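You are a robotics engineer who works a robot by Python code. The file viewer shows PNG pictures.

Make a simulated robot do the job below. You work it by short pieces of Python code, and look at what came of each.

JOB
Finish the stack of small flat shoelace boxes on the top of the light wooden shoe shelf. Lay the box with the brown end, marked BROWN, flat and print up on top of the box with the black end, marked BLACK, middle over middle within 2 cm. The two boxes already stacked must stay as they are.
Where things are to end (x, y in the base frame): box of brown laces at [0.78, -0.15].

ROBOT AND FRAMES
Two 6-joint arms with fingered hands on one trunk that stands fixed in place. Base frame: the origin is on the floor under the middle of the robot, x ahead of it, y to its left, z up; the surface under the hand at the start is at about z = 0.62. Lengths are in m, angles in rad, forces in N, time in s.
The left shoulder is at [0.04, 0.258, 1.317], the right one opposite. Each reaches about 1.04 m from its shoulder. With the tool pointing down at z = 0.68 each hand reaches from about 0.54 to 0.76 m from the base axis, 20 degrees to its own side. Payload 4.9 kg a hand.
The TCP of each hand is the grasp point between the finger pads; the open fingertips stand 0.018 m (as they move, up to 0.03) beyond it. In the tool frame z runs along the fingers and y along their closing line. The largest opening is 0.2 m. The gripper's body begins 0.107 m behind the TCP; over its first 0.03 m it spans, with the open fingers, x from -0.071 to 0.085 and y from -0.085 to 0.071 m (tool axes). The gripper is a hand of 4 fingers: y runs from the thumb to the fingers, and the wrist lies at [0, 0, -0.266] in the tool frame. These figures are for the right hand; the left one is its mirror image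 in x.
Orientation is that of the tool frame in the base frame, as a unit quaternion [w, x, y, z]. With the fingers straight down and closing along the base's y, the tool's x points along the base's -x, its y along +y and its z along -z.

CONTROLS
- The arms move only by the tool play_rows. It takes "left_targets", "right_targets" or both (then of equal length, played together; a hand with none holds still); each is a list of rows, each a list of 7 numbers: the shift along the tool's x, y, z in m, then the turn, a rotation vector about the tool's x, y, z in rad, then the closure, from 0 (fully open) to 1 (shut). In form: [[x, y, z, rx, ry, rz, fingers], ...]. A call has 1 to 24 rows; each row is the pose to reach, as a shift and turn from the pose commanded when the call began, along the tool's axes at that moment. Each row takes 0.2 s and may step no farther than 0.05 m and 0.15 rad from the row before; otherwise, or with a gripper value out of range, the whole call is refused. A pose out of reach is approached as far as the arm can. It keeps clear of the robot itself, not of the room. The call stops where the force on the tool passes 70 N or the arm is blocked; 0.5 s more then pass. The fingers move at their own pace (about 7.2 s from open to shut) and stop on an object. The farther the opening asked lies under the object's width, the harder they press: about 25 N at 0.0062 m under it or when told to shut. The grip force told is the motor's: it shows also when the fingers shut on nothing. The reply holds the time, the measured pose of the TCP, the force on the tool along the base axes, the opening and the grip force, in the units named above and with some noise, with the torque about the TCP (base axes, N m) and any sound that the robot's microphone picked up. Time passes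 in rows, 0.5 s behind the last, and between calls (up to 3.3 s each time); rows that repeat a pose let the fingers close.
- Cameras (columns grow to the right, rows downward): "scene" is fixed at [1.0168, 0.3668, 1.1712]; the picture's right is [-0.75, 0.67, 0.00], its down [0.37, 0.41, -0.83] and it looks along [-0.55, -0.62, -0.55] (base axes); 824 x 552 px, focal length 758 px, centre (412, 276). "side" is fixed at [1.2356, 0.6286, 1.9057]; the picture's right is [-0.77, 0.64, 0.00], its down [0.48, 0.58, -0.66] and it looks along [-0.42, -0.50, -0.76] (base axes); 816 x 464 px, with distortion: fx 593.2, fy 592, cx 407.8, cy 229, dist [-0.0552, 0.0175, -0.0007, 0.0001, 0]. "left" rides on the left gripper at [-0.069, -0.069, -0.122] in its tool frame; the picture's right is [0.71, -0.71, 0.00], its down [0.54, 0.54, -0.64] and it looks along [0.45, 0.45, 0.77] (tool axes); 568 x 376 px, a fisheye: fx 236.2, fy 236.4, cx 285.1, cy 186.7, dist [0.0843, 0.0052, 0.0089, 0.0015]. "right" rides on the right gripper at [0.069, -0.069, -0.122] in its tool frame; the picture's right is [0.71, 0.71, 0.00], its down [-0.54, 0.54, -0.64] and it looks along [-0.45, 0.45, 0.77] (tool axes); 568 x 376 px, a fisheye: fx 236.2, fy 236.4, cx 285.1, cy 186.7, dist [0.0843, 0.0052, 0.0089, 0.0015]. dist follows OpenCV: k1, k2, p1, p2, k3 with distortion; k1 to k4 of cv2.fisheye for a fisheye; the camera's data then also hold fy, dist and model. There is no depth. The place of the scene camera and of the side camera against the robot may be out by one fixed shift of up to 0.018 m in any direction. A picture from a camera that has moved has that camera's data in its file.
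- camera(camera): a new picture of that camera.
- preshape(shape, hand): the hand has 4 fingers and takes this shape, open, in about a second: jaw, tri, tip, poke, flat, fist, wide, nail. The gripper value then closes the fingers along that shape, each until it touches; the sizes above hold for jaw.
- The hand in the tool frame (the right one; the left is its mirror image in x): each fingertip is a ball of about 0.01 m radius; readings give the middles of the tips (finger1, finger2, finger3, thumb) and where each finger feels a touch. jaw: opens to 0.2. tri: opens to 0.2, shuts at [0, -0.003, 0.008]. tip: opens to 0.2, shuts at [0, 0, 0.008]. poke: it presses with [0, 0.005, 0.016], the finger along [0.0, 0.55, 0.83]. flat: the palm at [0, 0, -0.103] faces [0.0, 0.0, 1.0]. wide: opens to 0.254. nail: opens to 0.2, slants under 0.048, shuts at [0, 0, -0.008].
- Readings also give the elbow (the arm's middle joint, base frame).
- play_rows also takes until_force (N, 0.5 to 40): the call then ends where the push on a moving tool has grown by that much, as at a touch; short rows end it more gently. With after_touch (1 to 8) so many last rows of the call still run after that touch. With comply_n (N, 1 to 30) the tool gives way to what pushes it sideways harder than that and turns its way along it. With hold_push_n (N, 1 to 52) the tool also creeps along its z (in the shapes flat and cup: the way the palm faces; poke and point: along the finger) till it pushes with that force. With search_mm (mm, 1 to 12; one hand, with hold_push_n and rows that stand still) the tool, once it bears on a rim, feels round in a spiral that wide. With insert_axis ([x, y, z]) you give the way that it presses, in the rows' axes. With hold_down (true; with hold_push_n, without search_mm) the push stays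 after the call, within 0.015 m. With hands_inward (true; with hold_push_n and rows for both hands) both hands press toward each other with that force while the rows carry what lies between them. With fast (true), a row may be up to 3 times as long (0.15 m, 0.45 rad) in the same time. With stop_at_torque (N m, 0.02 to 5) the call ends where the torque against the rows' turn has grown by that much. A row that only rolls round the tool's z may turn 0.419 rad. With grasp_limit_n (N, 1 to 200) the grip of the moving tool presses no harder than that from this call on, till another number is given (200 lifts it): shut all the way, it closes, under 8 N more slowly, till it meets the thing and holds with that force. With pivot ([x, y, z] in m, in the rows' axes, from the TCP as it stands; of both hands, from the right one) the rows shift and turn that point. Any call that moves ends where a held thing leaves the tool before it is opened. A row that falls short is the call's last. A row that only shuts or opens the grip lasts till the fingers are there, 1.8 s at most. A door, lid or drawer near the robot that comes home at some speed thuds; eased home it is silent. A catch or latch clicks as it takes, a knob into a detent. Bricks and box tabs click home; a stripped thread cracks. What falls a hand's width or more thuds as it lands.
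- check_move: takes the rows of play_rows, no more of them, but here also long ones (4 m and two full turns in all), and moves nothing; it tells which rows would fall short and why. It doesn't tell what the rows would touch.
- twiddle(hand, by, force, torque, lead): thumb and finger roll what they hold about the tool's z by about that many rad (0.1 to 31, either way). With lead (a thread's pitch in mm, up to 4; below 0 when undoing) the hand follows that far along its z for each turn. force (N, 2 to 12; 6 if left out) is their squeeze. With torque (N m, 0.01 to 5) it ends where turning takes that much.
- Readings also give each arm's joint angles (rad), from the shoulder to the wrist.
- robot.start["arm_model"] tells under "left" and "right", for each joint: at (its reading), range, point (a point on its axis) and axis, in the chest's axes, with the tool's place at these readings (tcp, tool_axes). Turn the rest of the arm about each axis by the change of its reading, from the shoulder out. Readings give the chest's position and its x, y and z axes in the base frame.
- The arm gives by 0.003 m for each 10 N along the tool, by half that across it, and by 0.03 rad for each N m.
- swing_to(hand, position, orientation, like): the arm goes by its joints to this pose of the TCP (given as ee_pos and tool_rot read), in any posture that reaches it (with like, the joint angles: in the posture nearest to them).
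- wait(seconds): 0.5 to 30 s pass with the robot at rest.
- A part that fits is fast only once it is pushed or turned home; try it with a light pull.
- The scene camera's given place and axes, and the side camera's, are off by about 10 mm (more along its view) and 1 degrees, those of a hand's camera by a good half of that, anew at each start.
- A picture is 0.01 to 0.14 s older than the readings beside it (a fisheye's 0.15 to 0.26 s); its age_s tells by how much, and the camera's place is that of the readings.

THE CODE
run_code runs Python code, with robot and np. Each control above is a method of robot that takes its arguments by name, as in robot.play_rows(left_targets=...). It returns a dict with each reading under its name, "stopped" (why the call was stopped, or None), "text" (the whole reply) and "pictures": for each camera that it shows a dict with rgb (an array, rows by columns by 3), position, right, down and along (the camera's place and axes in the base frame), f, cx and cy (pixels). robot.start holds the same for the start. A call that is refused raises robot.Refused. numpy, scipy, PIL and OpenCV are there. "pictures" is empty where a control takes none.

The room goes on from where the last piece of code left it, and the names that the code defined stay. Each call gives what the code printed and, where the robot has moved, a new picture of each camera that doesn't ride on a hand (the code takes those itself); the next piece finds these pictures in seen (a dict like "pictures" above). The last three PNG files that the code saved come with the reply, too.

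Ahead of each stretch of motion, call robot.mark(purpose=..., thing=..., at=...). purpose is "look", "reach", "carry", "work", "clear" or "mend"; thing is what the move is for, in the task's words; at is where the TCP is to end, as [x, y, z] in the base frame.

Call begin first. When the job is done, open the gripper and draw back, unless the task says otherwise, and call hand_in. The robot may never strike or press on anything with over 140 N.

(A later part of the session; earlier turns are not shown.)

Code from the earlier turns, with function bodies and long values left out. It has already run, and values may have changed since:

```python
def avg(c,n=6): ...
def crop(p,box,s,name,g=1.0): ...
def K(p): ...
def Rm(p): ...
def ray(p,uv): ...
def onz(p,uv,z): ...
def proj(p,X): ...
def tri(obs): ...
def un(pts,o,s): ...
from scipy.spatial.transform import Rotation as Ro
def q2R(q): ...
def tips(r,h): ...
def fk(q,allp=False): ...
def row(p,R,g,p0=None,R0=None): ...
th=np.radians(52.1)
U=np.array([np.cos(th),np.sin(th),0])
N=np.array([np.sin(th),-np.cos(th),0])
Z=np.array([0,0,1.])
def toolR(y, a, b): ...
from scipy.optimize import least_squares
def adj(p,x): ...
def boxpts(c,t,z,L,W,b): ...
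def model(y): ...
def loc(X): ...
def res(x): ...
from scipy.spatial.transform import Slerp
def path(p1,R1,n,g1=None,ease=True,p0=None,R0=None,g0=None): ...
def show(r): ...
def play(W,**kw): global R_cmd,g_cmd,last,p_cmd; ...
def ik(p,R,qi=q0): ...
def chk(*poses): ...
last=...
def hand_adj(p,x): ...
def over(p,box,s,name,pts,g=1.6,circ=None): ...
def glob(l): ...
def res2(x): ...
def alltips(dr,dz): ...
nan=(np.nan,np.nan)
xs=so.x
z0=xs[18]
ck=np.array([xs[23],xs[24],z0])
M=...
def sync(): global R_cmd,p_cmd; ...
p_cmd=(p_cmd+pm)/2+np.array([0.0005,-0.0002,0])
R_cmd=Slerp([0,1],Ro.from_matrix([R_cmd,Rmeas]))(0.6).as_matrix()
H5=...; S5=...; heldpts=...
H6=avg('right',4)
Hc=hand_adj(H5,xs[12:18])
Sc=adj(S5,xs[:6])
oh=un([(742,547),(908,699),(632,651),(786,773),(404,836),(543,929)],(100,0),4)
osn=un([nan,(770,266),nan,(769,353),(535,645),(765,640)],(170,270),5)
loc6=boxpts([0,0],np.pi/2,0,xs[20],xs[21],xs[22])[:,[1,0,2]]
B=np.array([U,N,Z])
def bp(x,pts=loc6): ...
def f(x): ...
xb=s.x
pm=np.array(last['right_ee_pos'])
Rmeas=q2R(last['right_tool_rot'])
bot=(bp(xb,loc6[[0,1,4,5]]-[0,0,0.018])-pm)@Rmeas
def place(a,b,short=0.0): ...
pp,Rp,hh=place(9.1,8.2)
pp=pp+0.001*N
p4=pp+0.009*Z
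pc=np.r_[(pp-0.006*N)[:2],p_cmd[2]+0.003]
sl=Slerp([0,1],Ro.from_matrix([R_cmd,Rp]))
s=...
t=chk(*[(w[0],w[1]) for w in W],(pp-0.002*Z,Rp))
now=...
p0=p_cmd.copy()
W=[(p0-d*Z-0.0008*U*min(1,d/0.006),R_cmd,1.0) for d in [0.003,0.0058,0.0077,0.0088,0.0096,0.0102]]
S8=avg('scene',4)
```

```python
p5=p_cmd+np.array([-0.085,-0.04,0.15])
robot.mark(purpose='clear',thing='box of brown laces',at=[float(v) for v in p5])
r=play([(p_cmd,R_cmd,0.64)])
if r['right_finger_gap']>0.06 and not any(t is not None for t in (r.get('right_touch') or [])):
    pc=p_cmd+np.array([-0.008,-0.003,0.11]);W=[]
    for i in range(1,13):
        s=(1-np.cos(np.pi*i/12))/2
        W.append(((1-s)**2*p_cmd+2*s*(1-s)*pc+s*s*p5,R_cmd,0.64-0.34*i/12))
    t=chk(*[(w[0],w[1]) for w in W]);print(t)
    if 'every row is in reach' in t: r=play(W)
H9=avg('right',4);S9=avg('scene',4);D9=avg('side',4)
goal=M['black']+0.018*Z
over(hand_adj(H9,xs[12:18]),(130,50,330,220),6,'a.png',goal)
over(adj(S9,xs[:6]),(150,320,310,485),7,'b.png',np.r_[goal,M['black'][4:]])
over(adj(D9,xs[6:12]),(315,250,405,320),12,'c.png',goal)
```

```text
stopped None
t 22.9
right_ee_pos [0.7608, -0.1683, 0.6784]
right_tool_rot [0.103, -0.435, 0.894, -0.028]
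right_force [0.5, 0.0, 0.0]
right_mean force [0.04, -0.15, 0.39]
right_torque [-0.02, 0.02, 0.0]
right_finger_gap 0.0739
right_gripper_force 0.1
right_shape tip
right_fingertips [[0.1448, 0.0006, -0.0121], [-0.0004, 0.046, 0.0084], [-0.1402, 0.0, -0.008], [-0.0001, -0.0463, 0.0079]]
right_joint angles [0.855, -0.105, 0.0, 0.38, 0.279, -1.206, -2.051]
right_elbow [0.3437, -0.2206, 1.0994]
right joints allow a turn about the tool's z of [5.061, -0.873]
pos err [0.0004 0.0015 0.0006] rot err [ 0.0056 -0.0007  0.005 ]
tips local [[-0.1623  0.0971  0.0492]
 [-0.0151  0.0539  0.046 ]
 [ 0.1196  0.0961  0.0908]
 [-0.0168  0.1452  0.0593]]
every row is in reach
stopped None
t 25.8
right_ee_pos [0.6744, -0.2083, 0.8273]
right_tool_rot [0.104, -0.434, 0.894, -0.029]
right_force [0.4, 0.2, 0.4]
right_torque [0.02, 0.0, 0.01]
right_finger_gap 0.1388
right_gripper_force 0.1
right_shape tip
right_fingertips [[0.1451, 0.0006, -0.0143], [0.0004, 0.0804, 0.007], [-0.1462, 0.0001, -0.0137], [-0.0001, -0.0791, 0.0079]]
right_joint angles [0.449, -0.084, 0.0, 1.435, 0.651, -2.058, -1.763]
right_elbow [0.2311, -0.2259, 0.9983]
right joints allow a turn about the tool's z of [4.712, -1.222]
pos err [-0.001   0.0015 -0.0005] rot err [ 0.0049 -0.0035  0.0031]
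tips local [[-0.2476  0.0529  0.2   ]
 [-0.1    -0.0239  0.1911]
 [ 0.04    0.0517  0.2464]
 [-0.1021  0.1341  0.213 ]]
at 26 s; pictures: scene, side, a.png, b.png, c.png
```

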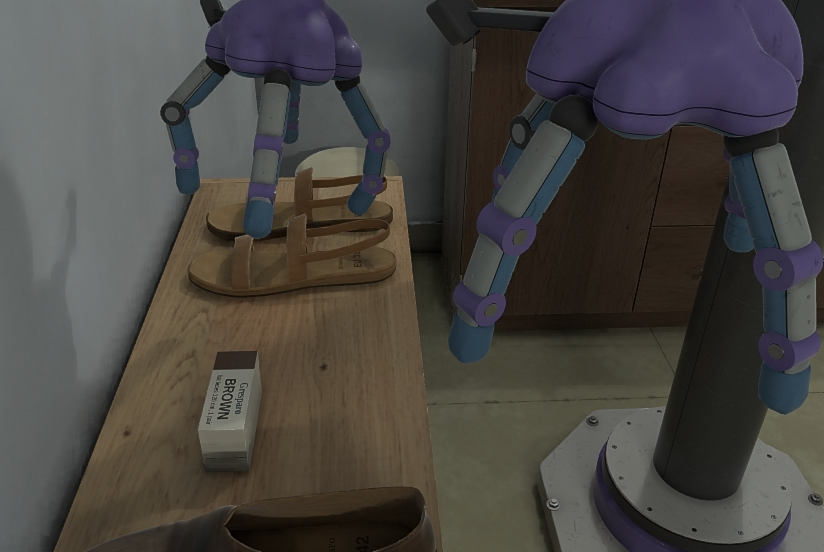

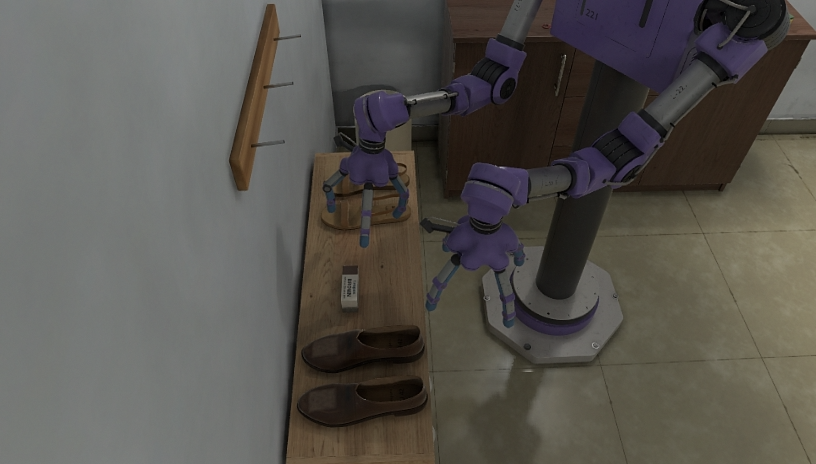

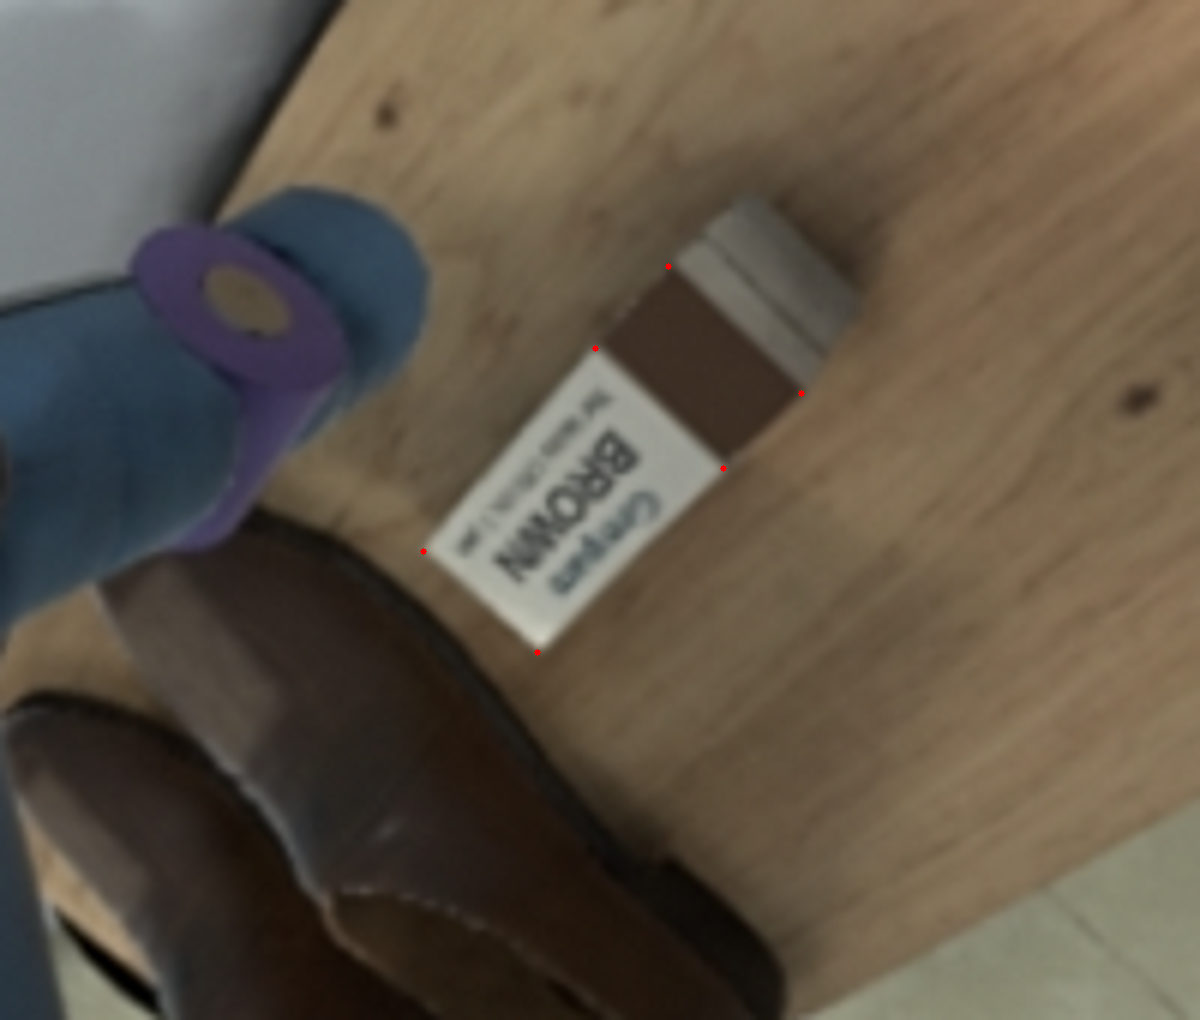

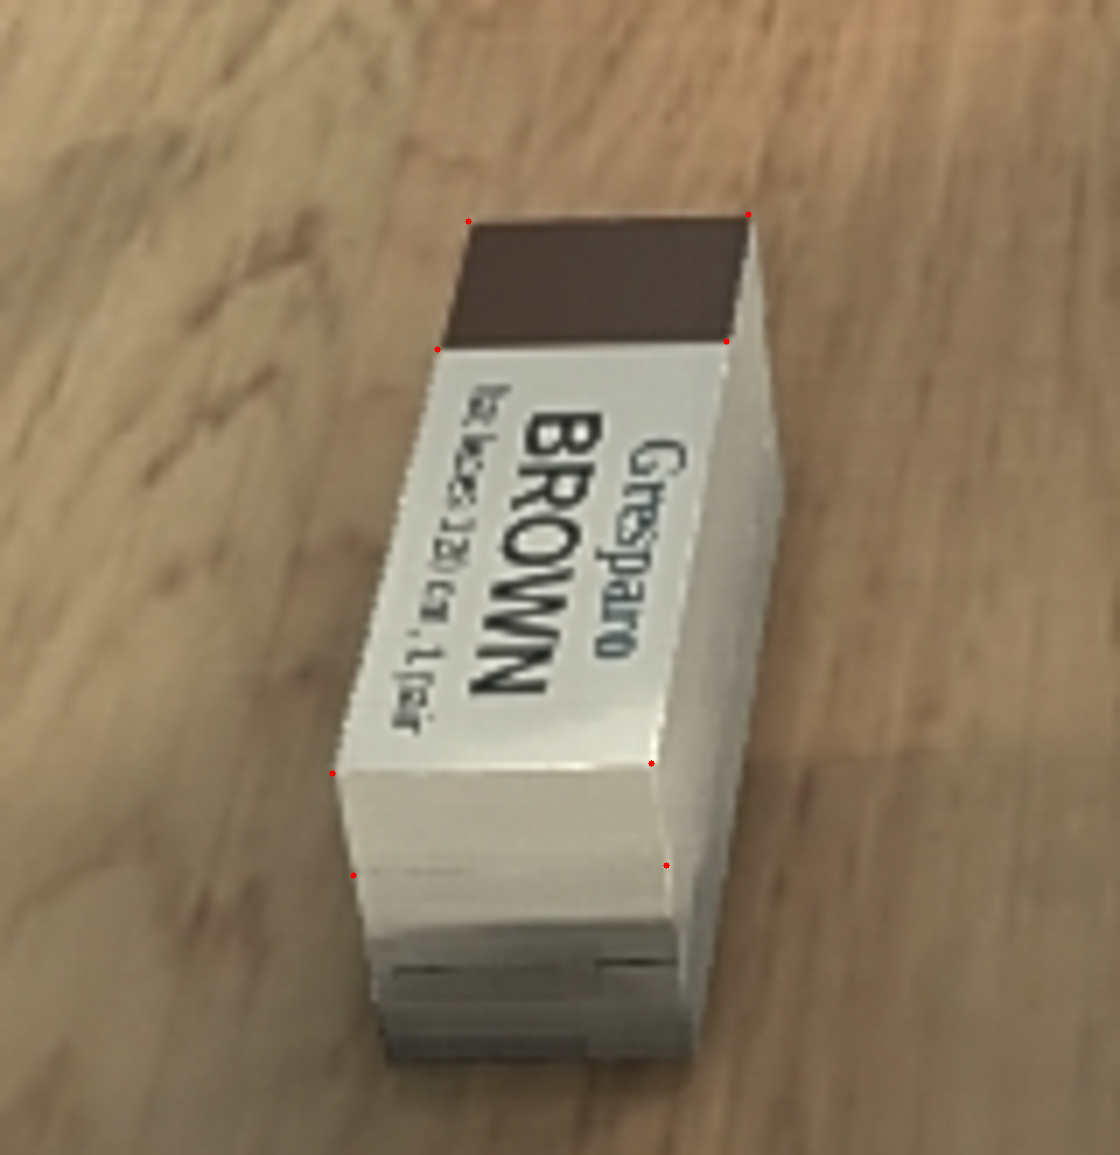

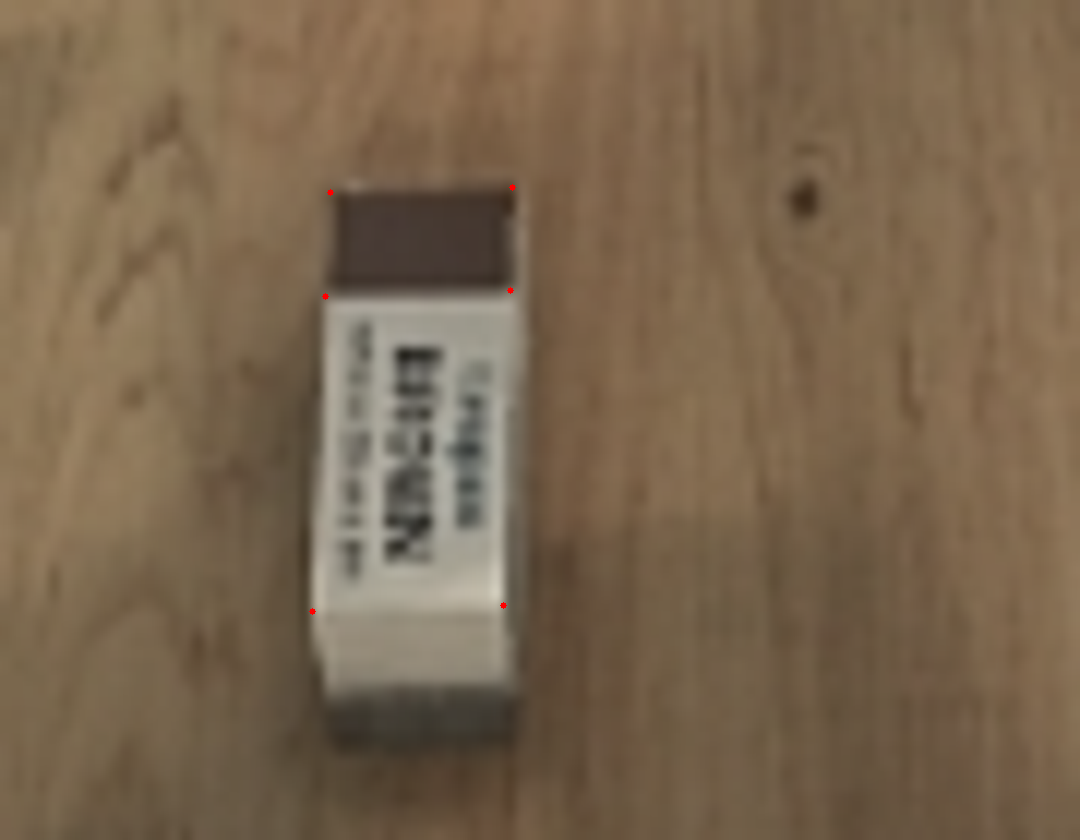

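Request:
hand_in()

```text
Handed in.
```

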